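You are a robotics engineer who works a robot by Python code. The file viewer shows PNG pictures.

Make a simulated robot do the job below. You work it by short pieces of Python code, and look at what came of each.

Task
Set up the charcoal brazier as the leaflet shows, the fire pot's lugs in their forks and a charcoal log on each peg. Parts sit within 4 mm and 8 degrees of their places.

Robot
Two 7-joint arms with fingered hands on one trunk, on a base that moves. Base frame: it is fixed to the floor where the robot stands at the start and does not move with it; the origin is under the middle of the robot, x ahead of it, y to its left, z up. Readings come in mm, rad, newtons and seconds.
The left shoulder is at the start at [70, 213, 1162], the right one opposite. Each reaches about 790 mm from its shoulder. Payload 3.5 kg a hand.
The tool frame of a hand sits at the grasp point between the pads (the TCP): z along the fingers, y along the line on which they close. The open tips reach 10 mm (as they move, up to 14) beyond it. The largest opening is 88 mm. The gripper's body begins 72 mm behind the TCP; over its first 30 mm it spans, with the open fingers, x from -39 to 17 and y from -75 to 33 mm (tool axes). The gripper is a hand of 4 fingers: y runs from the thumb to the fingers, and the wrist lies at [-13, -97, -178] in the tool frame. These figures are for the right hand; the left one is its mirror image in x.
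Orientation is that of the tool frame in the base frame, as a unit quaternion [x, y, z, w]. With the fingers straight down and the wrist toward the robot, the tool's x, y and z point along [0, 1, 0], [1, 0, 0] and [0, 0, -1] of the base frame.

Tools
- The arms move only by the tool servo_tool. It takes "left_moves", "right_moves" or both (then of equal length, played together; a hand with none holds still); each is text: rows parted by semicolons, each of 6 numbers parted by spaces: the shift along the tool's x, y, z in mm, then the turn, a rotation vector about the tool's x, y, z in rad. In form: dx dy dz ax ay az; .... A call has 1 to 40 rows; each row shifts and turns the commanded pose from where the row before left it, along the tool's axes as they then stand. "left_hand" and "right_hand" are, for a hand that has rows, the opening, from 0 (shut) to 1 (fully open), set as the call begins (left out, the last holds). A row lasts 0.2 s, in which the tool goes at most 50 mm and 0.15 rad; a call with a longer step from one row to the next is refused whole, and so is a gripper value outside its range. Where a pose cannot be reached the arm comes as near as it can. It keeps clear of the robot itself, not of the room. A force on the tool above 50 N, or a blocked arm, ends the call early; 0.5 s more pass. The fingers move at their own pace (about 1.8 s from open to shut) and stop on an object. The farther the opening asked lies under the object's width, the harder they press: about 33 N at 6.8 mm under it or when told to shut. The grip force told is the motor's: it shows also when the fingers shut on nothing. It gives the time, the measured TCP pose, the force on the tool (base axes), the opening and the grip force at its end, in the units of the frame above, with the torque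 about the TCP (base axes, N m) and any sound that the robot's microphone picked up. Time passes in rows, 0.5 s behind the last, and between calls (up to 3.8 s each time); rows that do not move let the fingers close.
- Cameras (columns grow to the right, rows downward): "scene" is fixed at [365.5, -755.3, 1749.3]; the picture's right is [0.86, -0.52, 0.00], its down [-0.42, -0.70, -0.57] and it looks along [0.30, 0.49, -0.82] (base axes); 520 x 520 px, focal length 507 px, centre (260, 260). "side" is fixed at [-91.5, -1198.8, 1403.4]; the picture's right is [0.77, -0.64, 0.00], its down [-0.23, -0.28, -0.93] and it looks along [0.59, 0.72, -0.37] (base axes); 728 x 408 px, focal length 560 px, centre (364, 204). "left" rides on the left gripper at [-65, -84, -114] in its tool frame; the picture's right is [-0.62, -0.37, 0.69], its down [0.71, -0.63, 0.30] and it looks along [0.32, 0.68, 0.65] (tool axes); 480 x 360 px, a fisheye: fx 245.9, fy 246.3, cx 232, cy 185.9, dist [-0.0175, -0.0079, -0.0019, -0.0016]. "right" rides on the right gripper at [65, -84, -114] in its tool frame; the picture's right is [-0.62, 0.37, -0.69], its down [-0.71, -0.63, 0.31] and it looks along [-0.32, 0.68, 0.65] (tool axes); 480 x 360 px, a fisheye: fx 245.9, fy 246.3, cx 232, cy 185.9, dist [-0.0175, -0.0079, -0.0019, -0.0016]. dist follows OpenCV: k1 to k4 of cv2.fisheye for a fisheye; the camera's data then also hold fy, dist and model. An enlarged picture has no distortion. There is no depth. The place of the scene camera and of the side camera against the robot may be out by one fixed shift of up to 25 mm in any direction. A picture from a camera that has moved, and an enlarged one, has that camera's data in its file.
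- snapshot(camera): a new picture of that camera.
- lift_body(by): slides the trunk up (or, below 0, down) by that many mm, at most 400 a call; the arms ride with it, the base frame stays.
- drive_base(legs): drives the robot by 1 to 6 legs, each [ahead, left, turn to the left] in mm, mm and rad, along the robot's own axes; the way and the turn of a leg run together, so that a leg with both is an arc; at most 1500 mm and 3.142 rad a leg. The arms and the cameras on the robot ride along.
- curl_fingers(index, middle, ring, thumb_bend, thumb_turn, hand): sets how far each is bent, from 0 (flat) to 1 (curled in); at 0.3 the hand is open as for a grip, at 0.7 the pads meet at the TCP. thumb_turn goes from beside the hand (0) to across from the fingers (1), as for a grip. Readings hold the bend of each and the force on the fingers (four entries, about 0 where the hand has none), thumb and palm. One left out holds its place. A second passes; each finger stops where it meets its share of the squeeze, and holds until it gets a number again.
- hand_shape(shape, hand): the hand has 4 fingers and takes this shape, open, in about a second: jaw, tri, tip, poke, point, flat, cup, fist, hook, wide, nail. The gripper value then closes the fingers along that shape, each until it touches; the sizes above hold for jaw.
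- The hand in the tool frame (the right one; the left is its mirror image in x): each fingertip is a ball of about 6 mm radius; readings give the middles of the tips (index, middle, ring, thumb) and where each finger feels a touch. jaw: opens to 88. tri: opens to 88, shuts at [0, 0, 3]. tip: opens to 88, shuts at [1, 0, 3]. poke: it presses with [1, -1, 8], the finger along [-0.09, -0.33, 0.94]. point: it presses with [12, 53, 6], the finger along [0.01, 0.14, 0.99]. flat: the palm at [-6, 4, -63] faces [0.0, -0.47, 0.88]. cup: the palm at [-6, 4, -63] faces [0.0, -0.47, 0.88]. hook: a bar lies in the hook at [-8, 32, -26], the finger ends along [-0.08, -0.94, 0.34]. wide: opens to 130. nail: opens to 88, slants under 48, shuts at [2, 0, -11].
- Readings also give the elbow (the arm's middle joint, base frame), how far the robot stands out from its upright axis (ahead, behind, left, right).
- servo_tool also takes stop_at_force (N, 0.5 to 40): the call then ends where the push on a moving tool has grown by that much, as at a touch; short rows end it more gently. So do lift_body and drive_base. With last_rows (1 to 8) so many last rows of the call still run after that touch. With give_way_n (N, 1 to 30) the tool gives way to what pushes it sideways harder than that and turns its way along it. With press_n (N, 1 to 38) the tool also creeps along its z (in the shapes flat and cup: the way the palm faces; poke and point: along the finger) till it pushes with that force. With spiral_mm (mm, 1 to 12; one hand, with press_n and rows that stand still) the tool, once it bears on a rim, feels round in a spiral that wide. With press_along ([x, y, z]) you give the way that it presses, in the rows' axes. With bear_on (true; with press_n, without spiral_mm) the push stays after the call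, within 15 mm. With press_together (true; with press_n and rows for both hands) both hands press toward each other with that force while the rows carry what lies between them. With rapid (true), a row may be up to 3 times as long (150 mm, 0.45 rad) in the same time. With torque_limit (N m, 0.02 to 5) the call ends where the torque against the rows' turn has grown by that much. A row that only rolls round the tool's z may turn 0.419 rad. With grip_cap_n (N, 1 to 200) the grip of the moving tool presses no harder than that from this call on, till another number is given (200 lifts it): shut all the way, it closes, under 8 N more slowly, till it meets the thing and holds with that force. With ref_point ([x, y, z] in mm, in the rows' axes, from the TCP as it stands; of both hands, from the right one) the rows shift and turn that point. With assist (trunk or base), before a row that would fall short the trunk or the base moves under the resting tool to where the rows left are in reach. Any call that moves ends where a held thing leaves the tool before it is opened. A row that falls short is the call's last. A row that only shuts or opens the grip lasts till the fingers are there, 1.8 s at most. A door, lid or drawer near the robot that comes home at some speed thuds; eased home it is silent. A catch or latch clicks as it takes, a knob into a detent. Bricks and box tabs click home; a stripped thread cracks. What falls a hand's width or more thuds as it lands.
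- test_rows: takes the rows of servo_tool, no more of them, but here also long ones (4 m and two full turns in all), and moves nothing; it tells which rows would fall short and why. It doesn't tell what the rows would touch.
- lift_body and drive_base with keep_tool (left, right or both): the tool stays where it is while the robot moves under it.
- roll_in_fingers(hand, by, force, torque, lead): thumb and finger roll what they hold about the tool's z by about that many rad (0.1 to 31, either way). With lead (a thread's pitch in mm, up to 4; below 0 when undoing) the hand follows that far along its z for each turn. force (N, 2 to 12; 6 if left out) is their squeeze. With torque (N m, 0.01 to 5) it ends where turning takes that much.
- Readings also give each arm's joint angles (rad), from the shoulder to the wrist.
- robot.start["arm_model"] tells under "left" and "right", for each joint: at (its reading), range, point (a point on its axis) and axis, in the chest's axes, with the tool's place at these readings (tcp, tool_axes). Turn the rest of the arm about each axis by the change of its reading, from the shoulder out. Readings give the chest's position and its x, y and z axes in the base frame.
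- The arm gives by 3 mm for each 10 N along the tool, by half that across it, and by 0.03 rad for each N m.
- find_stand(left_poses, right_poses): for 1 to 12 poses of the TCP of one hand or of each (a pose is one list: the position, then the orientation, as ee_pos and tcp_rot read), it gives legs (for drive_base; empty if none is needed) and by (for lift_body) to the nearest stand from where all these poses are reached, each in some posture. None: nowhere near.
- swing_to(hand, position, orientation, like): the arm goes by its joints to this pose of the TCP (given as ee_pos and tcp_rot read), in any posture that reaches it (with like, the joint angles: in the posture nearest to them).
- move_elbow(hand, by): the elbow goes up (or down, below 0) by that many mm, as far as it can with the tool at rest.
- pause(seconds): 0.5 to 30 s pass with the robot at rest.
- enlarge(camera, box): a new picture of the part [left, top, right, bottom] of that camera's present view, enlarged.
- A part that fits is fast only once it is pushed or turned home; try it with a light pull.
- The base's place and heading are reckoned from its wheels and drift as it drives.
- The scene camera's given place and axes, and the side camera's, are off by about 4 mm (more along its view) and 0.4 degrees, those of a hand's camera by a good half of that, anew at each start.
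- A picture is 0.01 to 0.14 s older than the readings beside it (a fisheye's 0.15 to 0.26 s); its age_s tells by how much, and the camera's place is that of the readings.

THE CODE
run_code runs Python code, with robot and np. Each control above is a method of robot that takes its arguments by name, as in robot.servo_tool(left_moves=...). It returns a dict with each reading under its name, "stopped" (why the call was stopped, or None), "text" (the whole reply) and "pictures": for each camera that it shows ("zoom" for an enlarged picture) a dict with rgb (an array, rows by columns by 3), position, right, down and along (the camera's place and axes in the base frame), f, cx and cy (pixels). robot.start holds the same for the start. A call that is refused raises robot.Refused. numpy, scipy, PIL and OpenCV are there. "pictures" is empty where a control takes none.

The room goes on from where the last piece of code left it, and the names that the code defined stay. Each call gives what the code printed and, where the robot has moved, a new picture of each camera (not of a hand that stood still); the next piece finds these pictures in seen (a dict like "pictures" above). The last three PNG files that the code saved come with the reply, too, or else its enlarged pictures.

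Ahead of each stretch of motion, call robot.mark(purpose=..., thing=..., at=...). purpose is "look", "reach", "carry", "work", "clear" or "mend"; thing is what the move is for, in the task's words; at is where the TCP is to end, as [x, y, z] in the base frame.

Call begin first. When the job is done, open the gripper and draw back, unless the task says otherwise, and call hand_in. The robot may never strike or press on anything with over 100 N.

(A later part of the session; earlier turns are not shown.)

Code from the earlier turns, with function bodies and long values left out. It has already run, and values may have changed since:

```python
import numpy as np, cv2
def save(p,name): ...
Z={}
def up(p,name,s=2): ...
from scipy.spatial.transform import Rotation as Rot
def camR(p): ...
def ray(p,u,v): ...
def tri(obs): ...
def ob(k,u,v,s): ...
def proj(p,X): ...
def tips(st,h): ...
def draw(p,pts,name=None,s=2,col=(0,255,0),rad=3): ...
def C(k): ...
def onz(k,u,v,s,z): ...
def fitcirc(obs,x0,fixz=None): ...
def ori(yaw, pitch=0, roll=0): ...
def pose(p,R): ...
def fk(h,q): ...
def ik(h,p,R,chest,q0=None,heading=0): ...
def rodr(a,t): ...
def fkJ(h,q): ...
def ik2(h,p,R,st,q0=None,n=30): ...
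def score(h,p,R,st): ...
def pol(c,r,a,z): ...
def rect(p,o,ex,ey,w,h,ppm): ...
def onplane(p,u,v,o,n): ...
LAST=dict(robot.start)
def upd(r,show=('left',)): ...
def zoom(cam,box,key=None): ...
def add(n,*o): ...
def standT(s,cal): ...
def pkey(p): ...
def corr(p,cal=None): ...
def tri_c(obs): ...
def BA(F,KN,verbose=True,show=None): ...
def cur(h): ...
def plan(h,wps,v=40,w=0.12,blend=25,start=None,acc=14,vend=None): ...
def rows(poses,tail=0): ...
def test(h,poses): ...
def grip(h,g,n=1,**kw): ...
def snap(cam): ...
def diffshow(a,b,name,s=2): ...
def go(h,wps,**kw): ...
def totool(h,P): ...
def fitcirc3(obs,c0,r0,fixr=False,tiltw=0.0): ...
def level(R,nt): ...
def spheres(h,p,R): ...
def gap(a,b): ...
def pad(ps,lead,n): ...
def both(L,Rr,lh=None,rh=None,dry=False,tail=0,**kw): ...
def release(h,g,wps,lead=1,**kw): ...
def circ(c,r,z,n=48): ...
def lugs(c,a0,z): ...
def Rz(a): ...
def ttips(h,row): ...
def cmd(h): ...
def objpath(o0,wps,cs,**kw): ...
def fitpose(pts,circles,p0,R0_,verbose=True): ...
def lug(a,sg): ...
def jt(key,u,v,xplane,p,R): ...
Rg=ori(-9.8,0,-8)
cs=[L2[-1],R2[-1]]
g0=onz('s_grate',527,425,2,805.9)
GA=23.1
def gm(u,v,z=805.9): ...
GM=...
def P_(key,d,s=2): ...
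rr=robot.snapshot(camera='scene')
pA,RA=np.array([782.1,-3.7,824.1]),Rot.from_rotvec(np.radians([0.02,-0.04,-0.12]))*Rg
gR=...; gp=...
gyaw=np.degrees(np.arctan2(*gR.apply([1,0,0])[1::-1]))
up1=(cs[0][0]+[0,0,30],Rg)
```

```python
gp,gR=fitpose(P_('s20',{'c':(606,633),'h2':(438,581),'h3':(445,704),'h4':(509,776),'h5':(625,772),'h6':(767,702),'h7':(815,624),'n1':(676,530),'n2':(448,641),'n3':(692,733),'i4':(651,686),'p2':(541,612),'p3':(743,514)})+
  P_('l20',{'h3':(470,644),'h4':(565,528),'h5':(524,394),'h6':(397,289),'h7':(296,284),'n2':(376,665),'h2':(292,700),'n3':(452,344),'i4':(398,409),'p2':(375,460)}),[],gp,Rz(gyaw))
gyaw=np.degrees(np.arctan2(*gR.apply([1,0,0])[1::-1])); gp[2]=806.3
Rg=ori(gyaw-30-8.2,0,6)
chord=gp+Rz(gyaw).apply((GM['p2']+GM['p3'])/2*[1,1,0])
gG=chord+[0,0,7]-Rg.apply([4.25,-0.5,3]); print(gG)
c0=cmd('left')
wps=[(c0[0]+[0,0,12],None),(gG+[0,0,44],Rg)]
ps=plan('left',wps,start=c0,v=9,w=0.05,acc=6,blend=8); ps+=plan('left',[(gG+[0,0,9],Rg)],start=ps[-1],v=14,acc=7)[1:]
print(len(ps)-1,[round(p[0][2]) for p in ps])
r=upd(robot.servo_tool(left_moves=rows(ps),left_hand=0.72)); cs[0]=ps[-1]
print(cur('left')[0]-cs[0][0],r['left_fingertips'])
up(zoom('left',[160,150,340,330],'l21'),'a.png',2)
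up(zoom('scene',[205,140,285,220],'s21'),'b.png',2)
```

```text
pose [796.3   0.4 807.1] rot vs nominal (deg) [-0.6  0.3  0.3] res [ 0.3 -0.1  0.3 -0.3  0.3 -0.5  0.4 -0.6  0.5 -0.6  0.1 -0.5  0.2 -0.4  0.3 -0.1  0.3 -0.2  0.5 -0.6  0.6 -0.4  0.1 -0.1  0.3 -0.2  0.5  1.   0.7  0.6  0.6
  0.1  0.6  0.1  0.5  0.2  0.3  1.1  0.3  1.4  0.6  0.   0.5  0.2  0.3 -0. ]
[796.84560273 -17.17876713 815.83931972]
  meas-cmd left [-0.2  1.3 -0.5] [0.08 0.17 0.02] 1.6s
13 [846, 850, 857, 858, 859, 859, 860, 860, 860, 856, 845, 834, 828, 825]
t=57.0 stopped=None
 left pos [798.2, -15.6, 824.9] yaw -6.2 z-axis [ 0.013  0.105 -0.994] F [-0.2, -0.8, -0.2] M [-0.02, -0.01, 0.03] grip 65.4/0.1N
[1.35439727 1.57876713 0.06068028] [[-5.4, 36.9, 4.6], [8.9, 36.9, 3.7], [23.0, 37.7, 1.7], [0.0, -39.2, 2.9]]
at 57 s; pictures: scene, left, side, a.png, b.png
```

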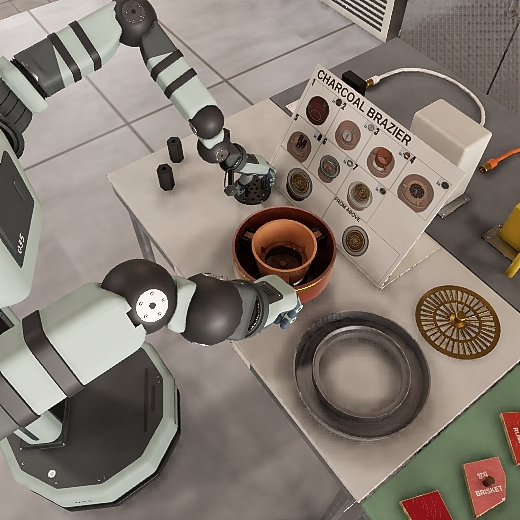

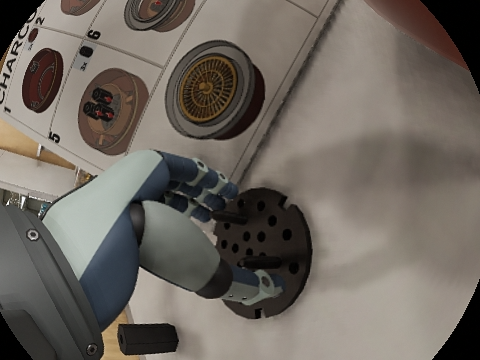

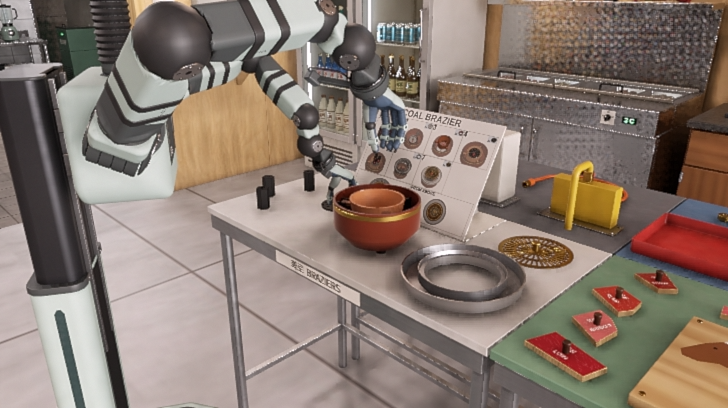

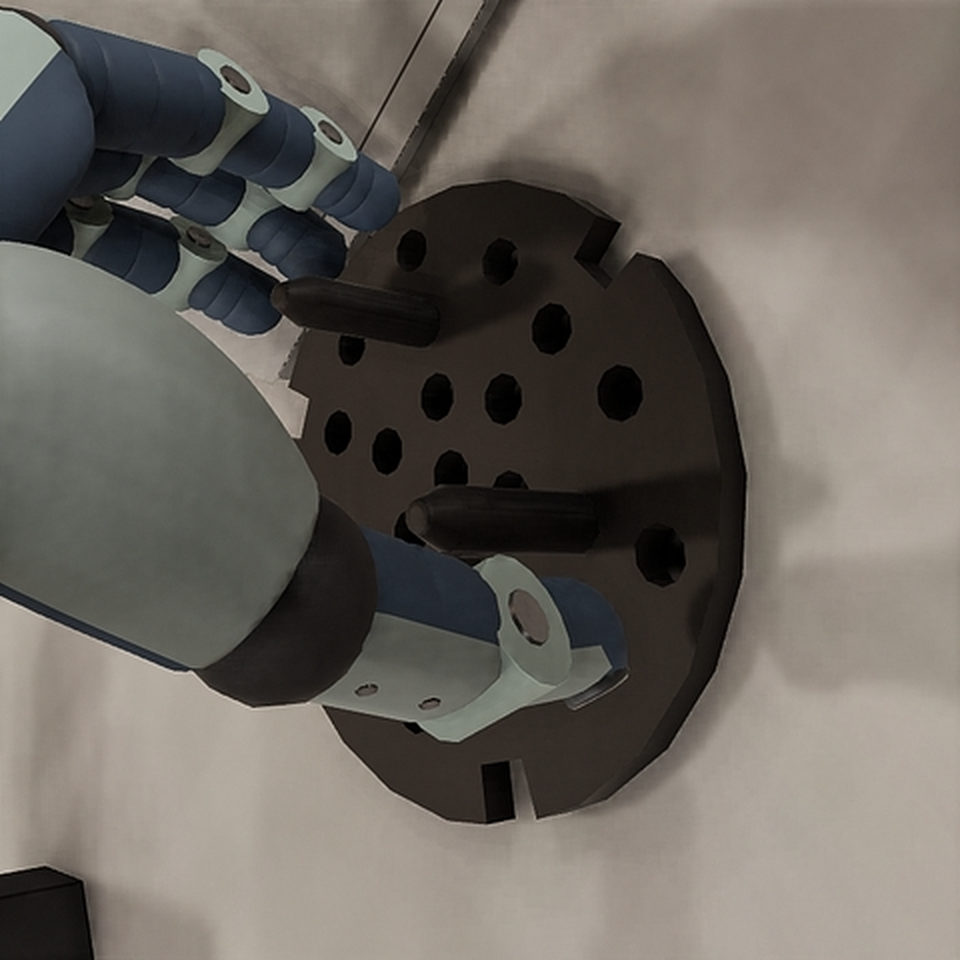

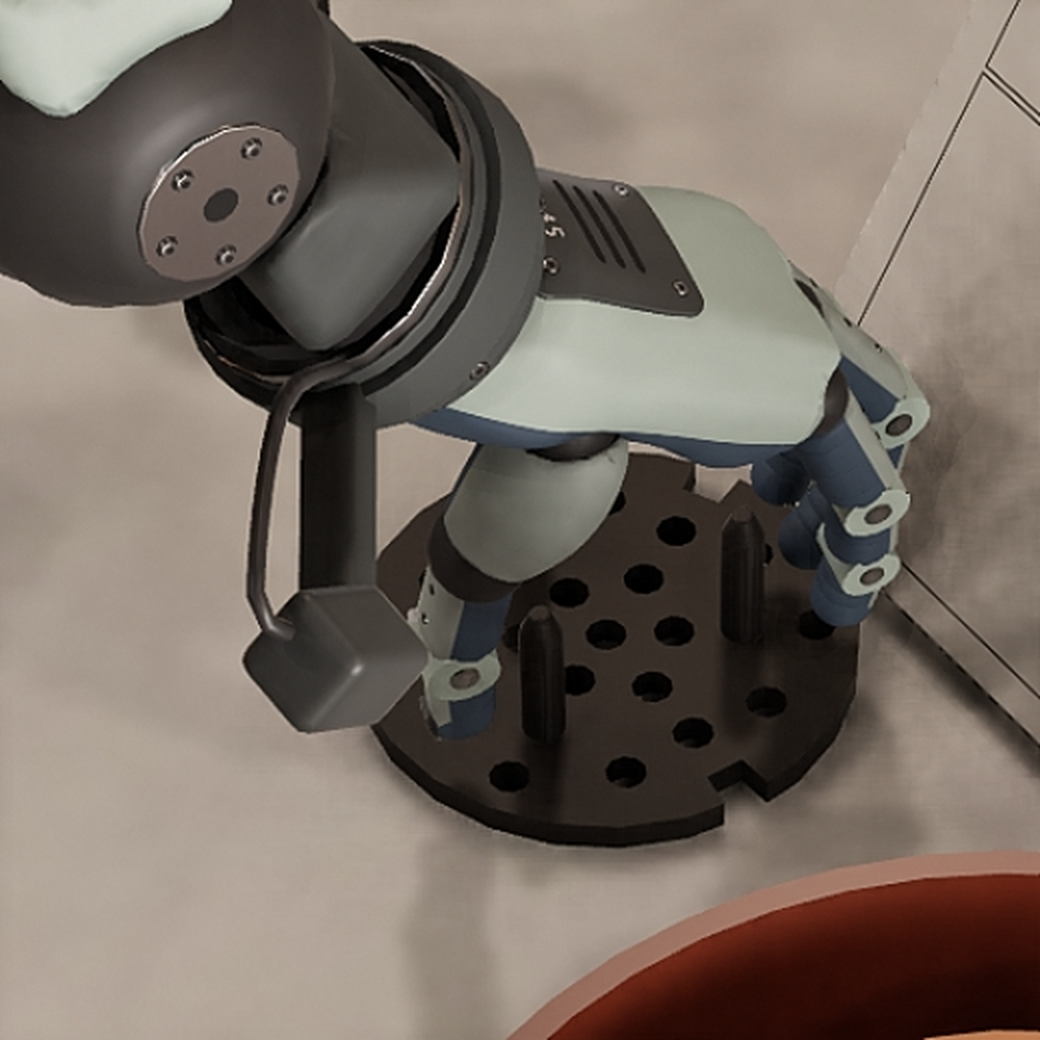

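```python
d21={'h4':(660,555),'h5':(620,393),'h6':(499,261),'h7':(411,250),'n3':(551,328),'i4':(503,398),'i5':(437,396),'i1':(387,451),'n1':(338,433),'p3':(280,297),'p2':(418,517),'N3+':(594,208),'N3-':(637,252),'N2-':(484,821),'N2+':(538,818)}
d21.pop('N3+')
gp1,gR1=fitpose(P_('l21',d21),[],gp,Rz(gyaw))
for src,(a,b) in {'hand cam':(gp1,gR1),'world':(gp,Rz(gyaw))}.items():
    print(src,[totool('left',a+b.apply(GM[n]*[1,1,16/30.5])).round(1) for n in ('p2','p3')])
print(proj(C('s21'),tips(LAST,'left'))*2,proj(C('l21'),tips(LAST,'left'))*2)
```

```text
pose [796.7   2.4 804.4] rot vs nominal (deg) [-0.3 -0.2 -0.2] res [-0.3 -0.1 -0.2 -0.   0.2  0.1 -0.   0.1 -0.   0.1 -0.1  0.  -0.1  0.1 -0.  -0.3  0.  -0.3  0.1 -0.2  0.2  0.   0.  -0.   0.4  0.4 -0.1  0. ]
hand cam [array([  1.3, -23.9,   4.6]), array([ 7.7, 20.7,  5.2])]
world [array([ -0.7, -24. ,   2.5]), array([ 5.8, 20.6,  3.3])]
[[847.17360768 591.59820411]
 [814.69546781 532.96467711]
 [787.04061994 470.63831487]
 [467.44221862 694.62306491]] [[364.11972537 187.29344331]
 [308.96445653 244.25230923]
 [250.7812626  293.30828552]
 [554.01120628 620.38901058]]
at 57 s; pictures: none, as the robot has not moved
```

```python
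t2=cs[0][0]+Rg.apply([-0.8,-1.3,0]); t2[2]=cs[0][0][2]-3
r=go('left',[(t2,Rg),(t2+[0,0,-9],Rg)],start=cs[0],v=2.5,acc=3,blend=2,stop_at_force=1.8)
print(r['left_fingertips'],r['left_finger forces'],tips(LAST,'left').round(1))
up(zoom('left',[160,150,340,330],'l22'),'a.png',2)
up(zoom('scene',[205,140,285,220],'s22'),'b.png',2)
```

```text
t=58.9 stopped=stopped in row 6 (left hand): the force on the tool changed by as much as was asked; the commanded pose now lies on the row's line, as far along as the tool got
 left pos [795.7, -19.5, 815.1] yaw -6.2 z-axis [ 0.013  0.105 -0.994] F [-0.3, -0.1, -0.7] M [0.01, 0.0, -0.03] grip 65.3/0.1N
  rows 6 err [ 0.2 -1.7  2.3] [ 0.09 -0.09 -0.19]
  > left joints allow a turn about the tool's z of: [2.793, -1.396]
  > stopped in row 6 (left hand): the force on the tool changed by as much as was asked; the commanded pose now lies on the row's line, as far along as the tool got
  vs chain [-1.1 -3.3  2.2] [0. 0. 0.]
[[-5.2, 38.2, 4.5], [8.9, 36.9, 3.7], [23.0, 37.7, 1.7], [0.0, -39.2, 2.9]] [0.1, 0.0, 0.1, 0.0, 0.0, 0.0] [[833.2 -28.3 810.1]
 [833.4 -14.3 812.4]
 [835.7  -0.6 815.9]
 [756.8 -15.  812.2]]
at 59 s; pictures: scene, left, side, a.png, b.png
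```

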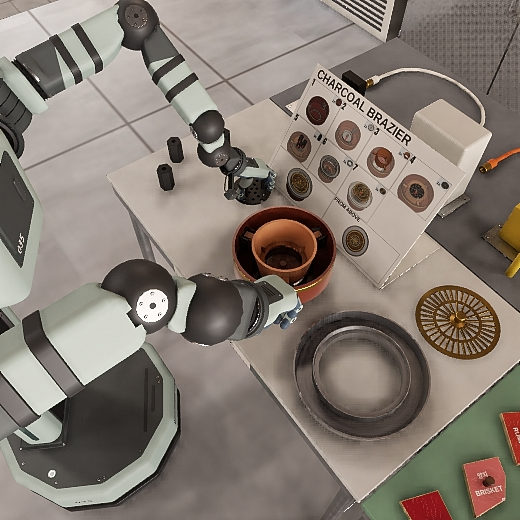

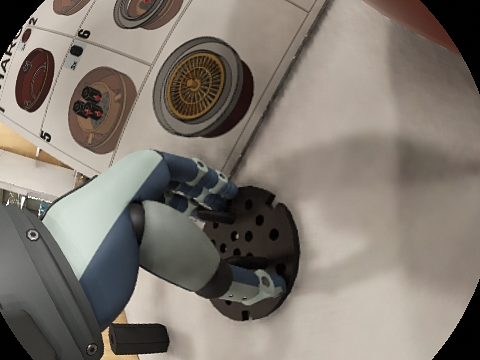

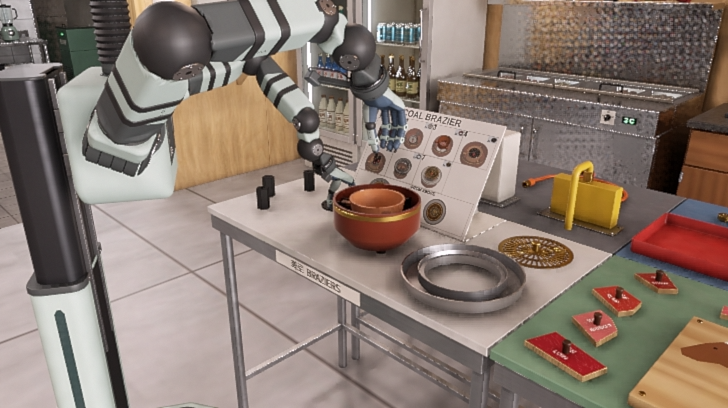

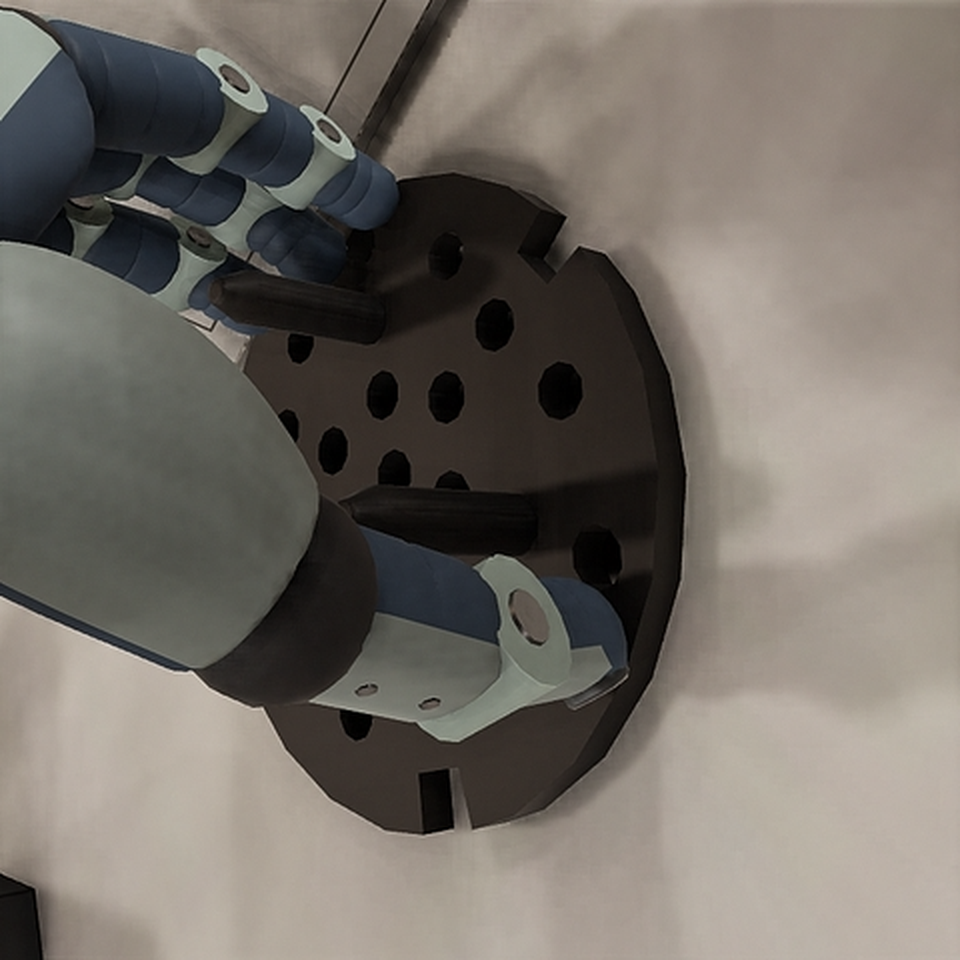

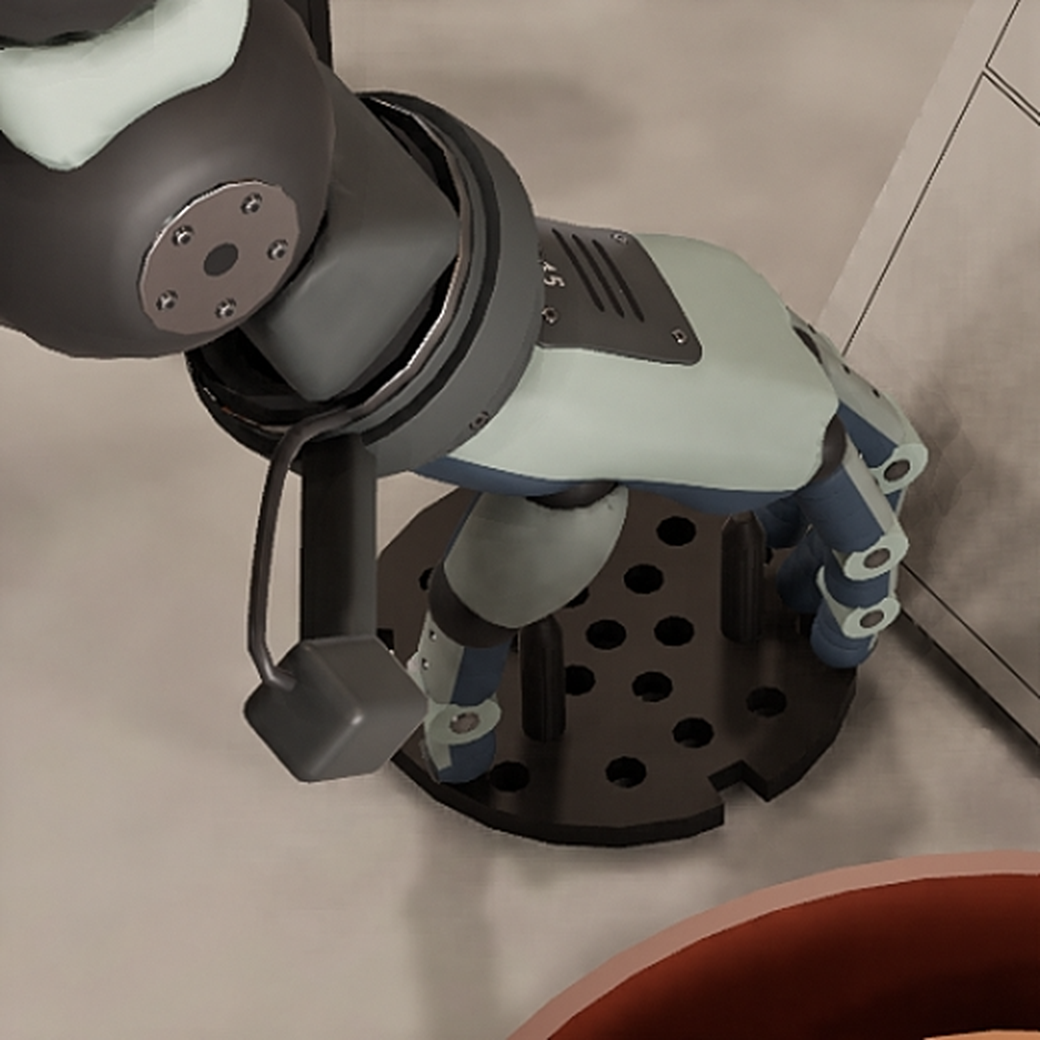

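```python
d22={'h4':(597,555),'h5':(560,390),'h6':(446,255),'n3':(494,324),'i4':(446,396),'i5':(382,395),'i1':(332,450),'p3':(216,290),'N3-':(580,246),'N2-':(422,833),'N2+':(473,829)}
gp1,gR1=fitpose(P_('l22',d22),[],gp,Rz(gyaw))
print([totool('left',gp1+gR1.apply(GM[n]*[1,1,7/30.5])).round(1) for n in ('p2','p3')])
print('tips over plate',[(gR1.inv().apply(t-gp1)).round(1) for t in tips(LAST,'left')])
cs[0]=cmd('left')
```

```text
pose [796.8   2.8 806.5] rot vs nominal (deg) [ 0.2 -0.4 -0.1] res [-0.1  0.1 -0.1 -0.1 -0.1  0.2  0.   0.  -0.1 -0.  -0.1 -0.1 -0.  -0.2  0.3  0.   0.  -0.1  0.1  0.2  0.  -0. ]
[array([  6. , -21.8,   2.4]), array([12.4, 22.8,  2.8])]
tips over plate [array([ 14.3, -45.7,   3.5]), array([ 22. , -34. ,   5.7]), array([ 31.2, -23.6,   9.1]), array([-43.3,   6.2,   6. ])]
  meas-cmd left [-0.  -2.2 -1.1] [ 0.06 -0.1  -0.18] 1.1s
at 59 s; pictures: scene, side
```

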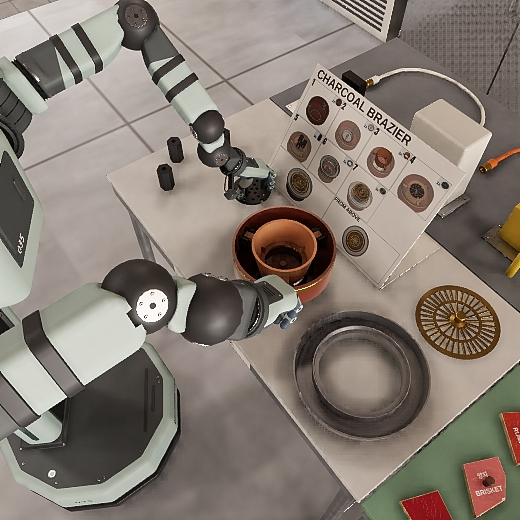

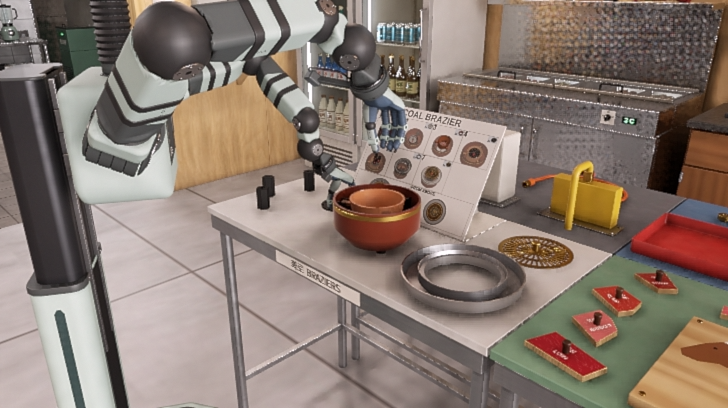

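```python
gs,gsR=fitpose(P_('s22',{'c':(606,633),'h4':(509,776),'h5':(625,772),'h6':(767,702),'n1':(676,530),'n3':(692,733),'i4':(651,686),'i5':(674,631),'i1':(643,578)}),[],gp,Rz(gyaw),verbose=False)
def ingrate(key,u,v,h,a,b): return b.inv().apply(onplane(C(key),u/2,v/2,a+b.apply([0,0,h]),b.apply([0,0,1]))-a)
gs=onz('s22',606,633,2,806.0); gsR=Rz(gyaw)
Rt=cur('left')[1]; ft=np.array(LAST['left_fingertips'])
for key,a,b,o in (('l22',gp1,gR1,{0:(362,194),1:(309,250),3:(563,622)}),('s22',gs,gsR,{0:(842,637),3:(462,750)})):
    for i,(u,v) in o.items():
        h=6+(tips(LAST,'left')[i,2]-tips(LAST,'left')[0,2]); q=ingrate(key,u,v,h,a,b)
        tcp=a+b.apply(q)-Rt.apply(ft[i])
        print(key,i,q.round(1),[Rt.inv().apply(a+b.apply(GM[n]*[1,1,8.3/30.5])-tcp).round(1) for n in ('p2','p3')])
up(zoom('side',[300,170,360,220],'d22'),'c.png',1.5)
im=draw(corr(zoom('left',[200,165,300,310],'l22b')),tips(LAST,'left'),'a.png',2)
```

```text
l22 0 [ 14.5 -42.6   6. ] [array([  3.3, -20. ,   3.3]), array([ 9.8, 24.5,  3.8])]
l22 1 [ 22.8 -31.8   8.3] [array([  3.7, -21.1,   3.4]), array([10.1, 23.4,  3.9])]
l22 3 [-42.7   7.    8. ] [array([  4.8, -21.7,   3. ]), array([11.3, 22.8,  3.5])]
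s22 0 [ 14.  -43.1   6. ] [array([  3.9, -19.9,   3.1]), array([10.5, 24.7,  3.8])]
s22 3 [-44.6   7.4   8. ] [array([  5.7, -20. ,   3.3]), array([12.2, 24.5,  4. ])]
at 59 s; pictures: c.png, a.png
```

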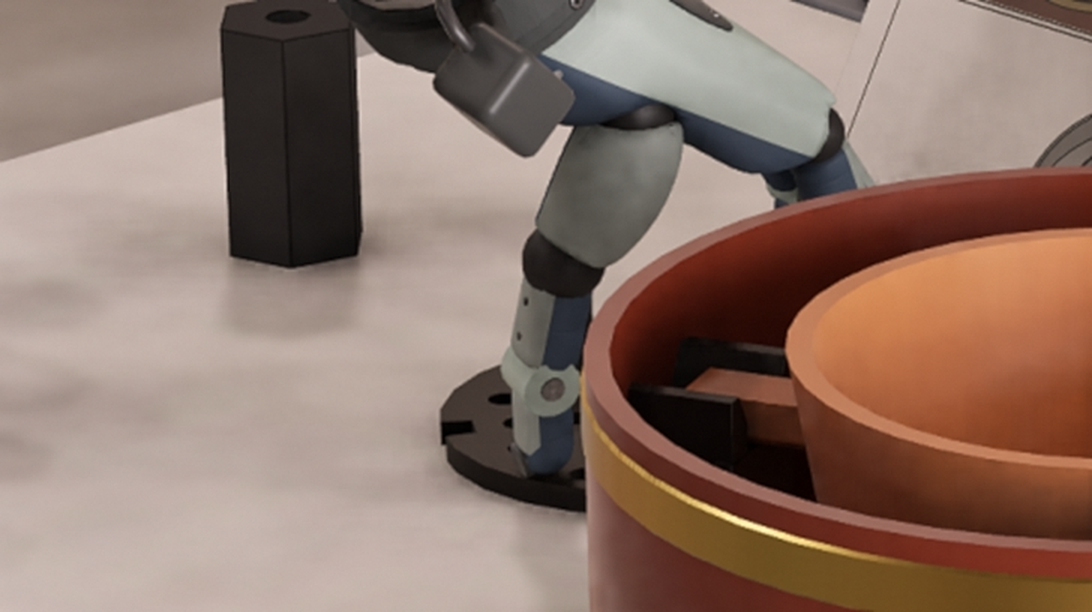

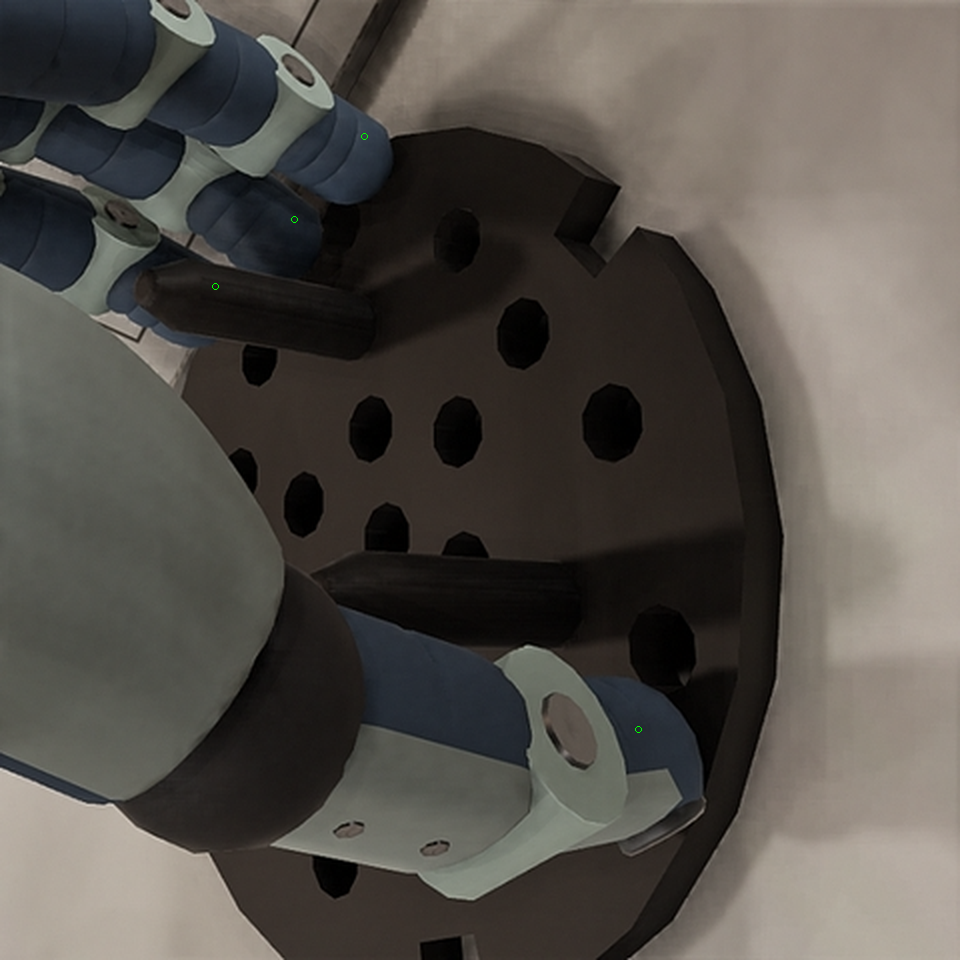

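```python
print('l22 cam in tool',totool('left',Z['l22']['position']).round(2))
Rr_=cur('left')[1]; print((camR(Z['l22'])@Rr_.as_matrix()).round(3))
print('l21 cam in tool',Rr_.inv().apply(Z['l21']['position']-np.array([798.2,-15.6,824.9])).round(2))
print('l21->l22 cam shift',(Z['l22']['position']-Z['l21']['position']).round(2))
for k,p,R in (('l15',[780.2,-3.4,870.7],None),('l16',[779.0,-3.3,825.5],None),('l17',[782.1,-3.7,824.1],None),('l19',[781.8,-3.5,824.5],None),('l20',[782.1,-2.8,845.5],None)):
    print(k,(Z[k]['position']-np.array(p)).round(2),Z[k]['along'])
# true motion of the hand, from the scene camera: screws on the hand
for nm,a,b in (('screw1',(681,288),(679,337)),('screw2',(622,189),(620,238)),('cam corner',(305,733),(305,782)),('thumb pin',(464,678),(463,721))):
    print(nm,np.array(b)-a)
P=cur('left')[0]+[0,0,90]
print('px per mm at the back of the hand',[(proj(C('s22'),P+d)-proj(C('s22'),P))[0].round(2)*2 for d in np.eye(3)])
```

```text
l22 cam in tool [ -62.64  -84.92 -115.82]
[[-0.62  -0.368  0.692]
 [ 0.714 -0.631  0.304]
 [ 0.325  0.683  0.654]]
l21 cam in tool [ -64.99  -85.6  -114.36]
l21->l22 cam shift [-1.6 -1.8 -8.1]
l15 [-90.5 -32.9 121.5] [ 0.7134  0.1107 -0.692 ]
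l16 [-90.  -32.1 122. ] [ 0.7134  0.1093 -0.6921]
l17 [-90.3 -33.  123.5] [ 0.7129  0.1089 -0.6928]
l19 [-90.2 -32.9 123.4] [ 0.7128  0.1088 -0.6929]
l20 [-90.5 -33.6 121.4] [ 0.7127  0.1099 -0.6928]
screw1 [-2 49]
screw2 [-2 49]
cam corner [ 0 49]
thumb pin [-1 43]
px per mm at the back of the hand [array([ 4.84, -2.12]), array([-2.94, -3.46]), array([-0.04, -4.08])]
at 59 s; pictures: none, as the robot has not moved
```

```python
MNT={'left':np.array([-65,-84,-114.]),'right':np.array([65,-84,-114.])}
MAX={}
for h in ('left','right'):
    p=robot.start['pictures'][h]; U,_,Vt=np.linalg.svd(camR(p)@Rot.from_quat(robot.start[h+'_tcp_rot']).as_matrix()); MAX[h]=U@Vt
def toolpose(key):
    p=Z[key]; U,_,Vt=np.linalg.svd(camR(p).T@MAX[p['cam']]); R=Rot.from_matrix(U@Vt)
    return np.array(p['position'])-R.apply(MNT[p['cam']]),R
def intool(key,P): p,R=toolpose(key); return R.inv().apply(np.array(P)-p)
print(MAX['left'].round(3),toolpose('l22')[0],cs[0][0])
d=Rg.apply([2.1,2.0,0]); d[2]=0
t3=(cs[0][0]+d,cs[0][1])
r=upd(robot.servo_tool(left_moves=rows([cs[0],t3],tail=1),left_hand=0.655)); cs[0]=t3
print(r['left_fingertips'],r['left_finger forces'])
up(zoom('left',[160,150,340,330],'l23'),'a.png',2); print(toolpose('l23')[0],cs[0][0])
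```

```text
[[-0.621 -0.369  0.691]
 [ 0.714 -0.631  0.303]
 [ 0.325  0.682  0.656]] [795.20272018 -17.25434716 817.32980122] [795.72302424 -17.26479789 816.23628649]
t=59.7 stopped=None
 left pos [795.4, -15.4, 817.2] yaw -6.0 z-axis [ 0.014  0.107 -0.994] F [-0.9, 0.5, 1.8] M [-0.02, -0.11, -0.03] grip 49.3/0.0N
[[-4.9, 29.6, 4.5], [8.8, 33.4, 2.6], [23.7, 34.7, 0.2], [-1.0, -27.9, 3.1]] [2.4, 2.0, 0.1, 0.0, 4.1, 0.1]
[798.10206919 -14.64116567 817.29859862] [797.92997339 -15.39632501 816.23628649]
at 60 s; pictures: scene, left, side, a.png
```

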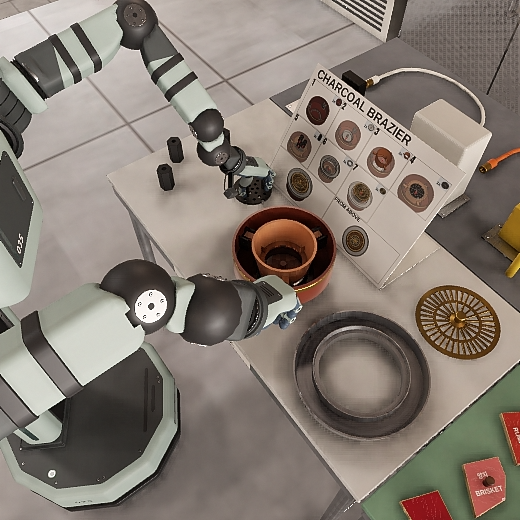

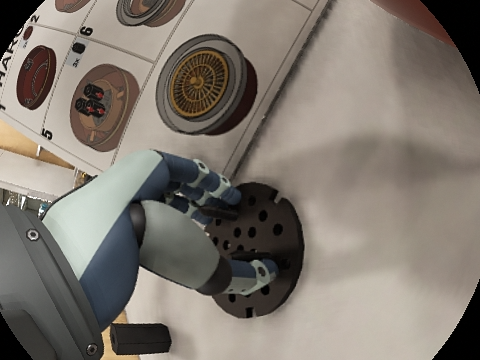

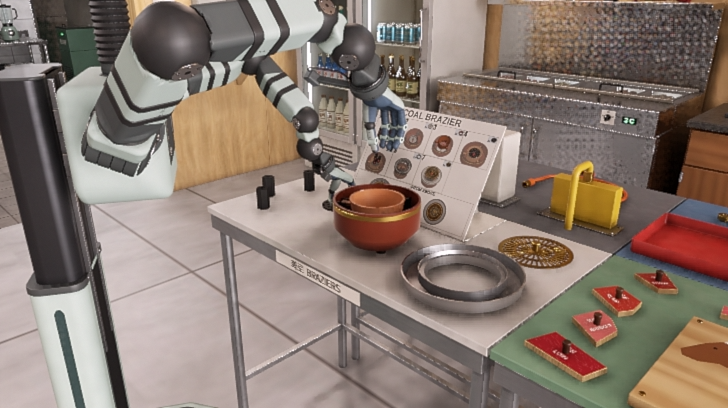

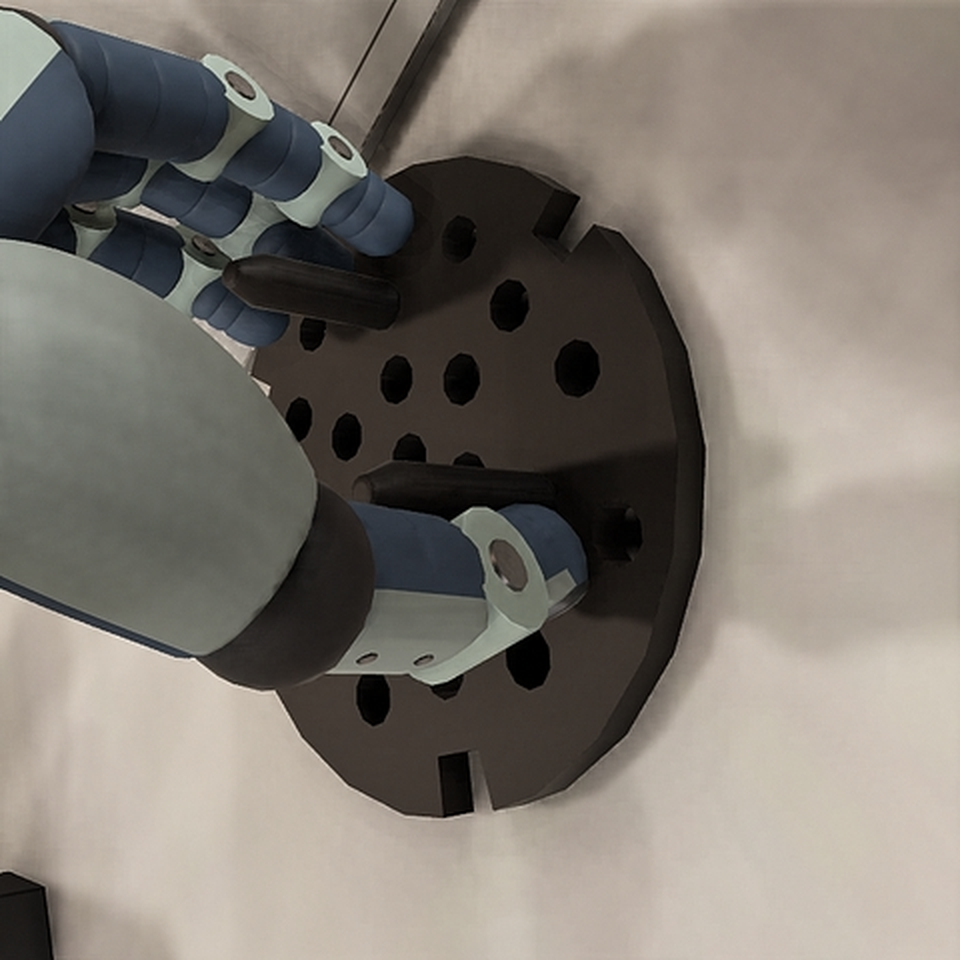

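```python
def gratein(key,d,p0,R0g):
    a,b=fitpose(P_(key,d),[],p0,R0g); p,R=toolpose(key)
    print(' pegs in tool',[intool(key,a+b.apply(GM[n]*[1,1,8.3/30.5])).round(1) for n in ('p2','p3')],'centre',intool(key,a).round(1))
    n=b.apply([0,0,1]); print(' tilt (deg, toward x,y)',np.degrees(n[:2]).round(1),'yaw %.1f'%np.degrees(np.arctan2(*b.apply([1,0,0])[1::-1])))
    return a,b,R.inv().apply(a-p),R.inv()*b
a,b,tp,tR=gratein('l23',{'h5':(577,367),'h6':(459,238),'n3':(509,305),'i4':(461,378),'i5':(396,379),'i1':(346,437),'p3':(230,274),'p2':(362,489),'N3-':(595,224),'N2-':(442,817),'N2+':(494,811),'h2':(373,698)},gp,Rz(gyaw))
up(zoom('left',[160,150,340,330],'l24'),'a.png',2)
up(zoom('scene',[205,140,285,220],'s24'),'b.png',2)
```

```text
pose [799.6   1.9 805.7] rot vs nominal (deg) [0.1 0.1 1. ] res [-0.2 -0.  -0.   0.2 -0.  -0.1 -0.1  0.  -0.   0.1  0.1 -0.2  0.3 -0.1  0.2  0.2 -0.1 -0.2  0.1  0.2 -0.1  0.  -0.  -0.1]
 pegs in tool [array([ -0.2, -20.4,   3.1]), array([ 7. , 24.1,  4.2])] centre [15.3 -0.3 13.2]
 tilt (deg, toward x,y) [ 0.1 -0.1] yaw 33.2
at 60 s; pictures: a.png, b.png
```

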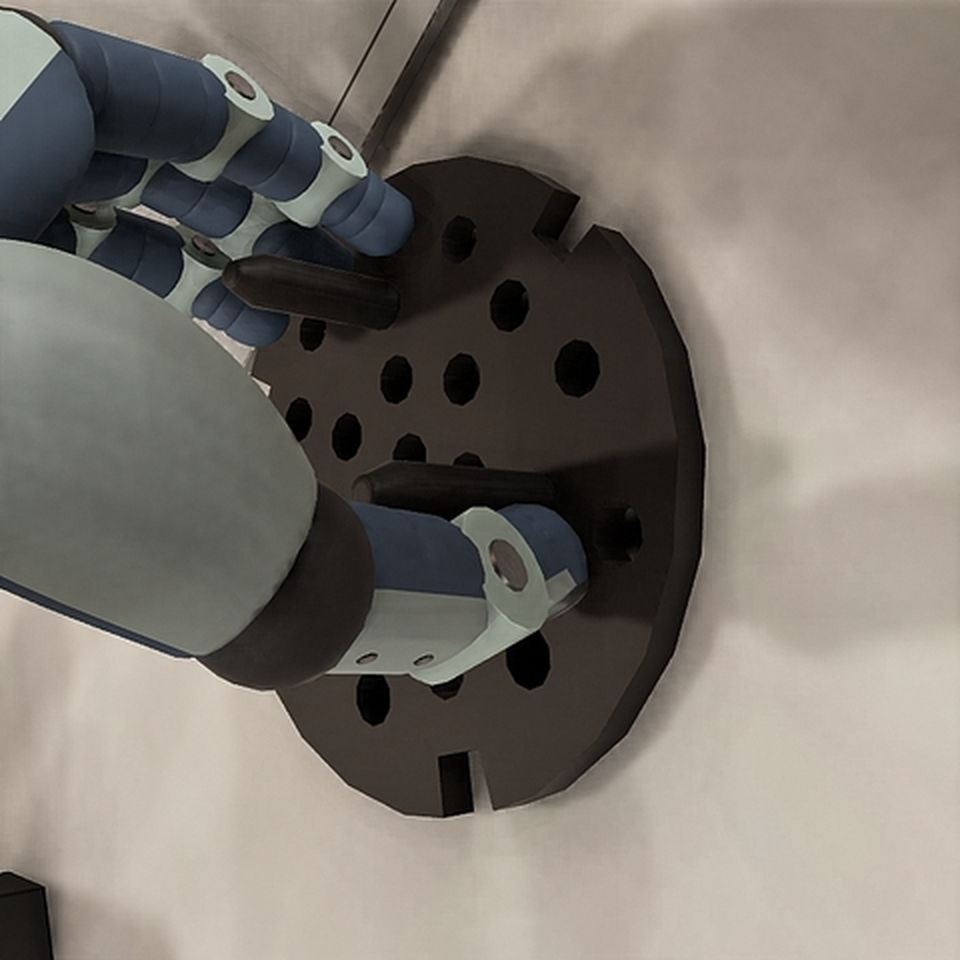

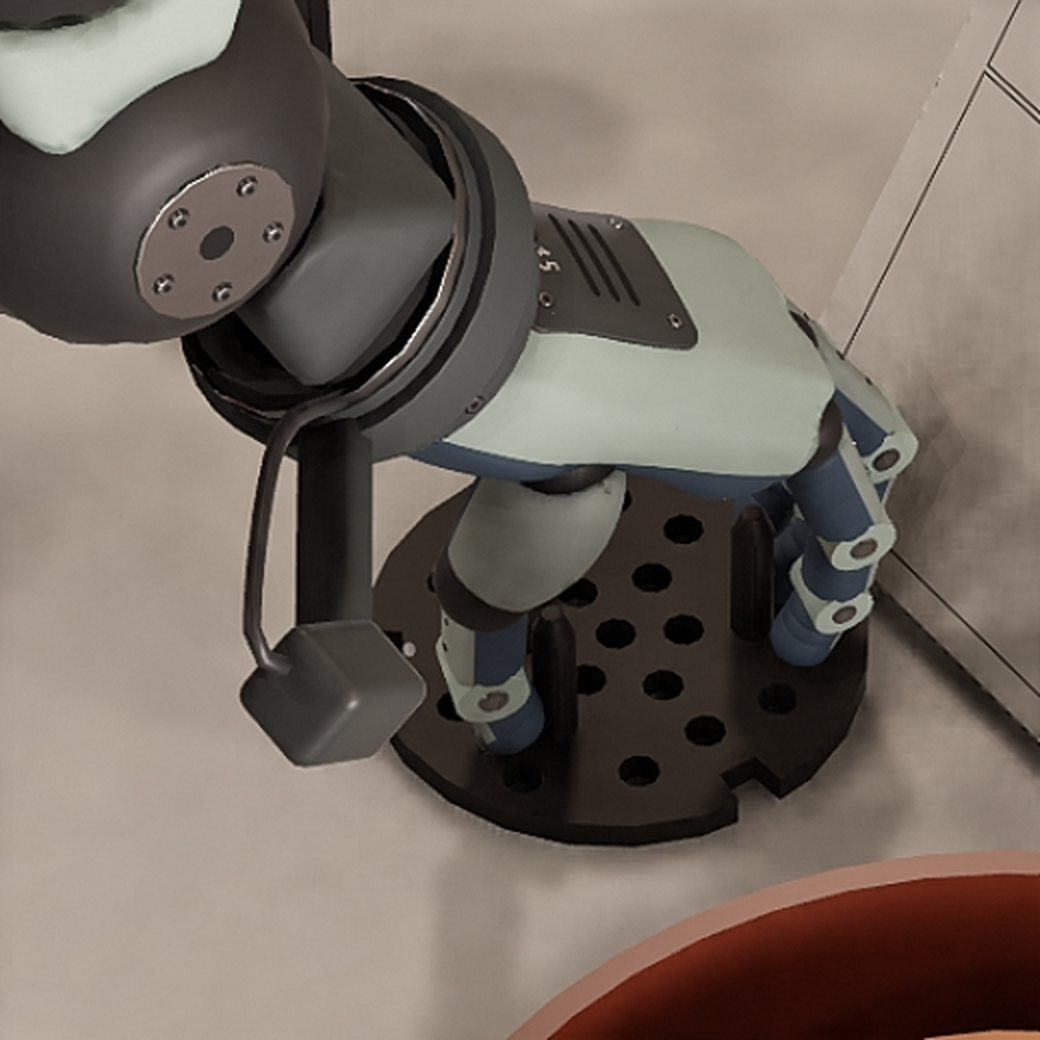

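```python
r=grip('left',0.0,n=2,grip_cap_n=6)
up(zoom('left',[160,150,340,330],'l25'),'a.png',2)
```

```text
t=61.1 stopped=None
 left pos [797.3, -16.7, 816.8] yaw -6.0 z-axis [ 0.013  0.105 -0.994] F [0.5, 0.2, 2.6] M [-0.04, -0.08, -0.01] grip 45.2/0.1N
  tips [[-4.2, 22.1, 3.8], [8.8, 33.4, 2.6], [22.6, 17.6, 0.9], [0.7, -32.0, 2.0]] [2.7, 0.0, 0.1, 0.0, 0.1, 0.1] [0.55, 0.45, 0.59, 0.49, 1.0]
  > left joints allow a turn about the tool's z of: [2.793, -1.396]
at 61 s; pictures: scene, left, side, a.png
```

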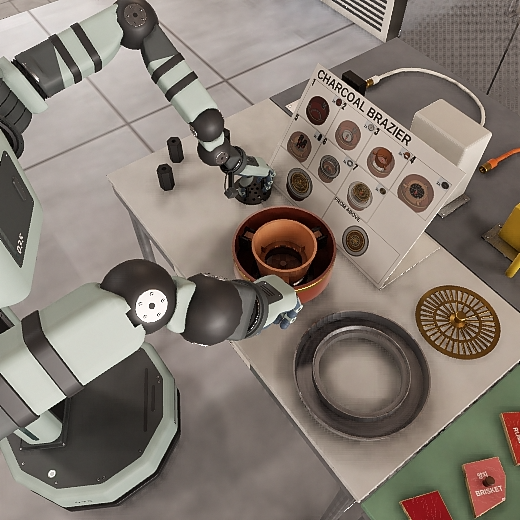

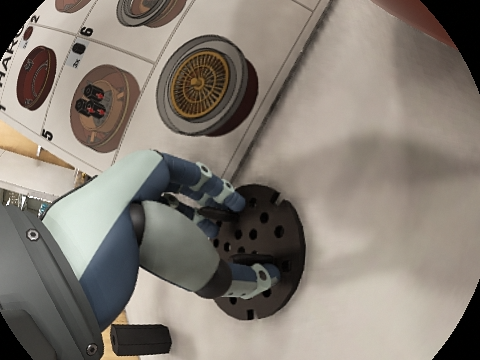

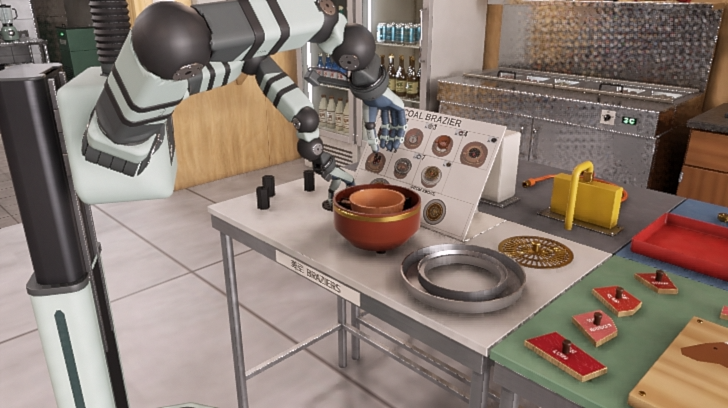

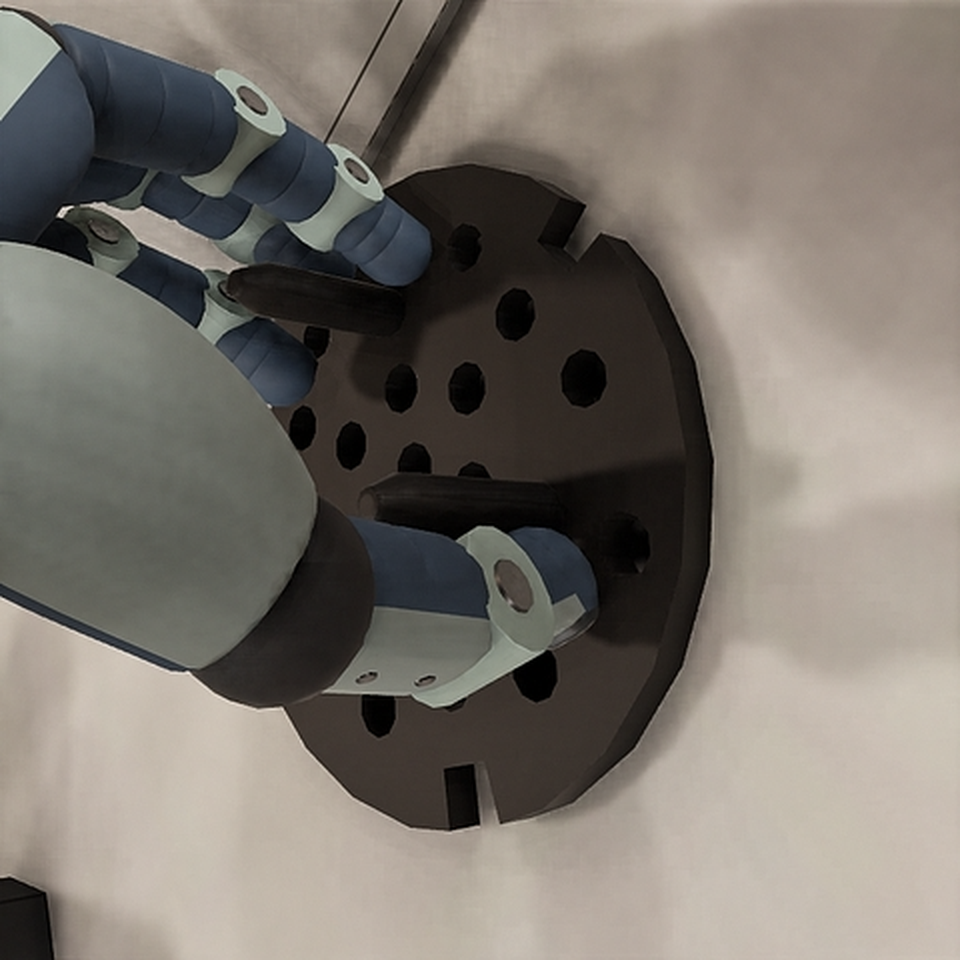

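```python
r=upd(robot.pause(seconds=1.0)); print(r['left_fingertips'],r['left_finger forces'],r['left_bend'])
up(zoom('left',[160,150,340,330],'l26'),'a.png',2)
up(zoom('scene',[205,140,285,220],'s26'),'b.png',2)
```

```text
t=62.1 stopped=None
 left pos [797.5, -17.0, 816.9] yaw -6.0 z-axis [ 0.013  0.105 -0.994] F [1.8, -0.1, 3.4] M [-0.02, -0.05, -0.01] grip 37.1/0.0N
[[-5.1, 10.2, 4.1], [8.8, 33.4, 2.6], [23.7, 3.8, -1.2], [0.7, -32.0, 2.0]] [4.0, 0.0, 0.1, 0.1, 0.2, 0.1] [0.66, 0.45, 0.71, 0.51, 1.0]
at 62 s; pictures: scene, left, side, a.png, b.png
```

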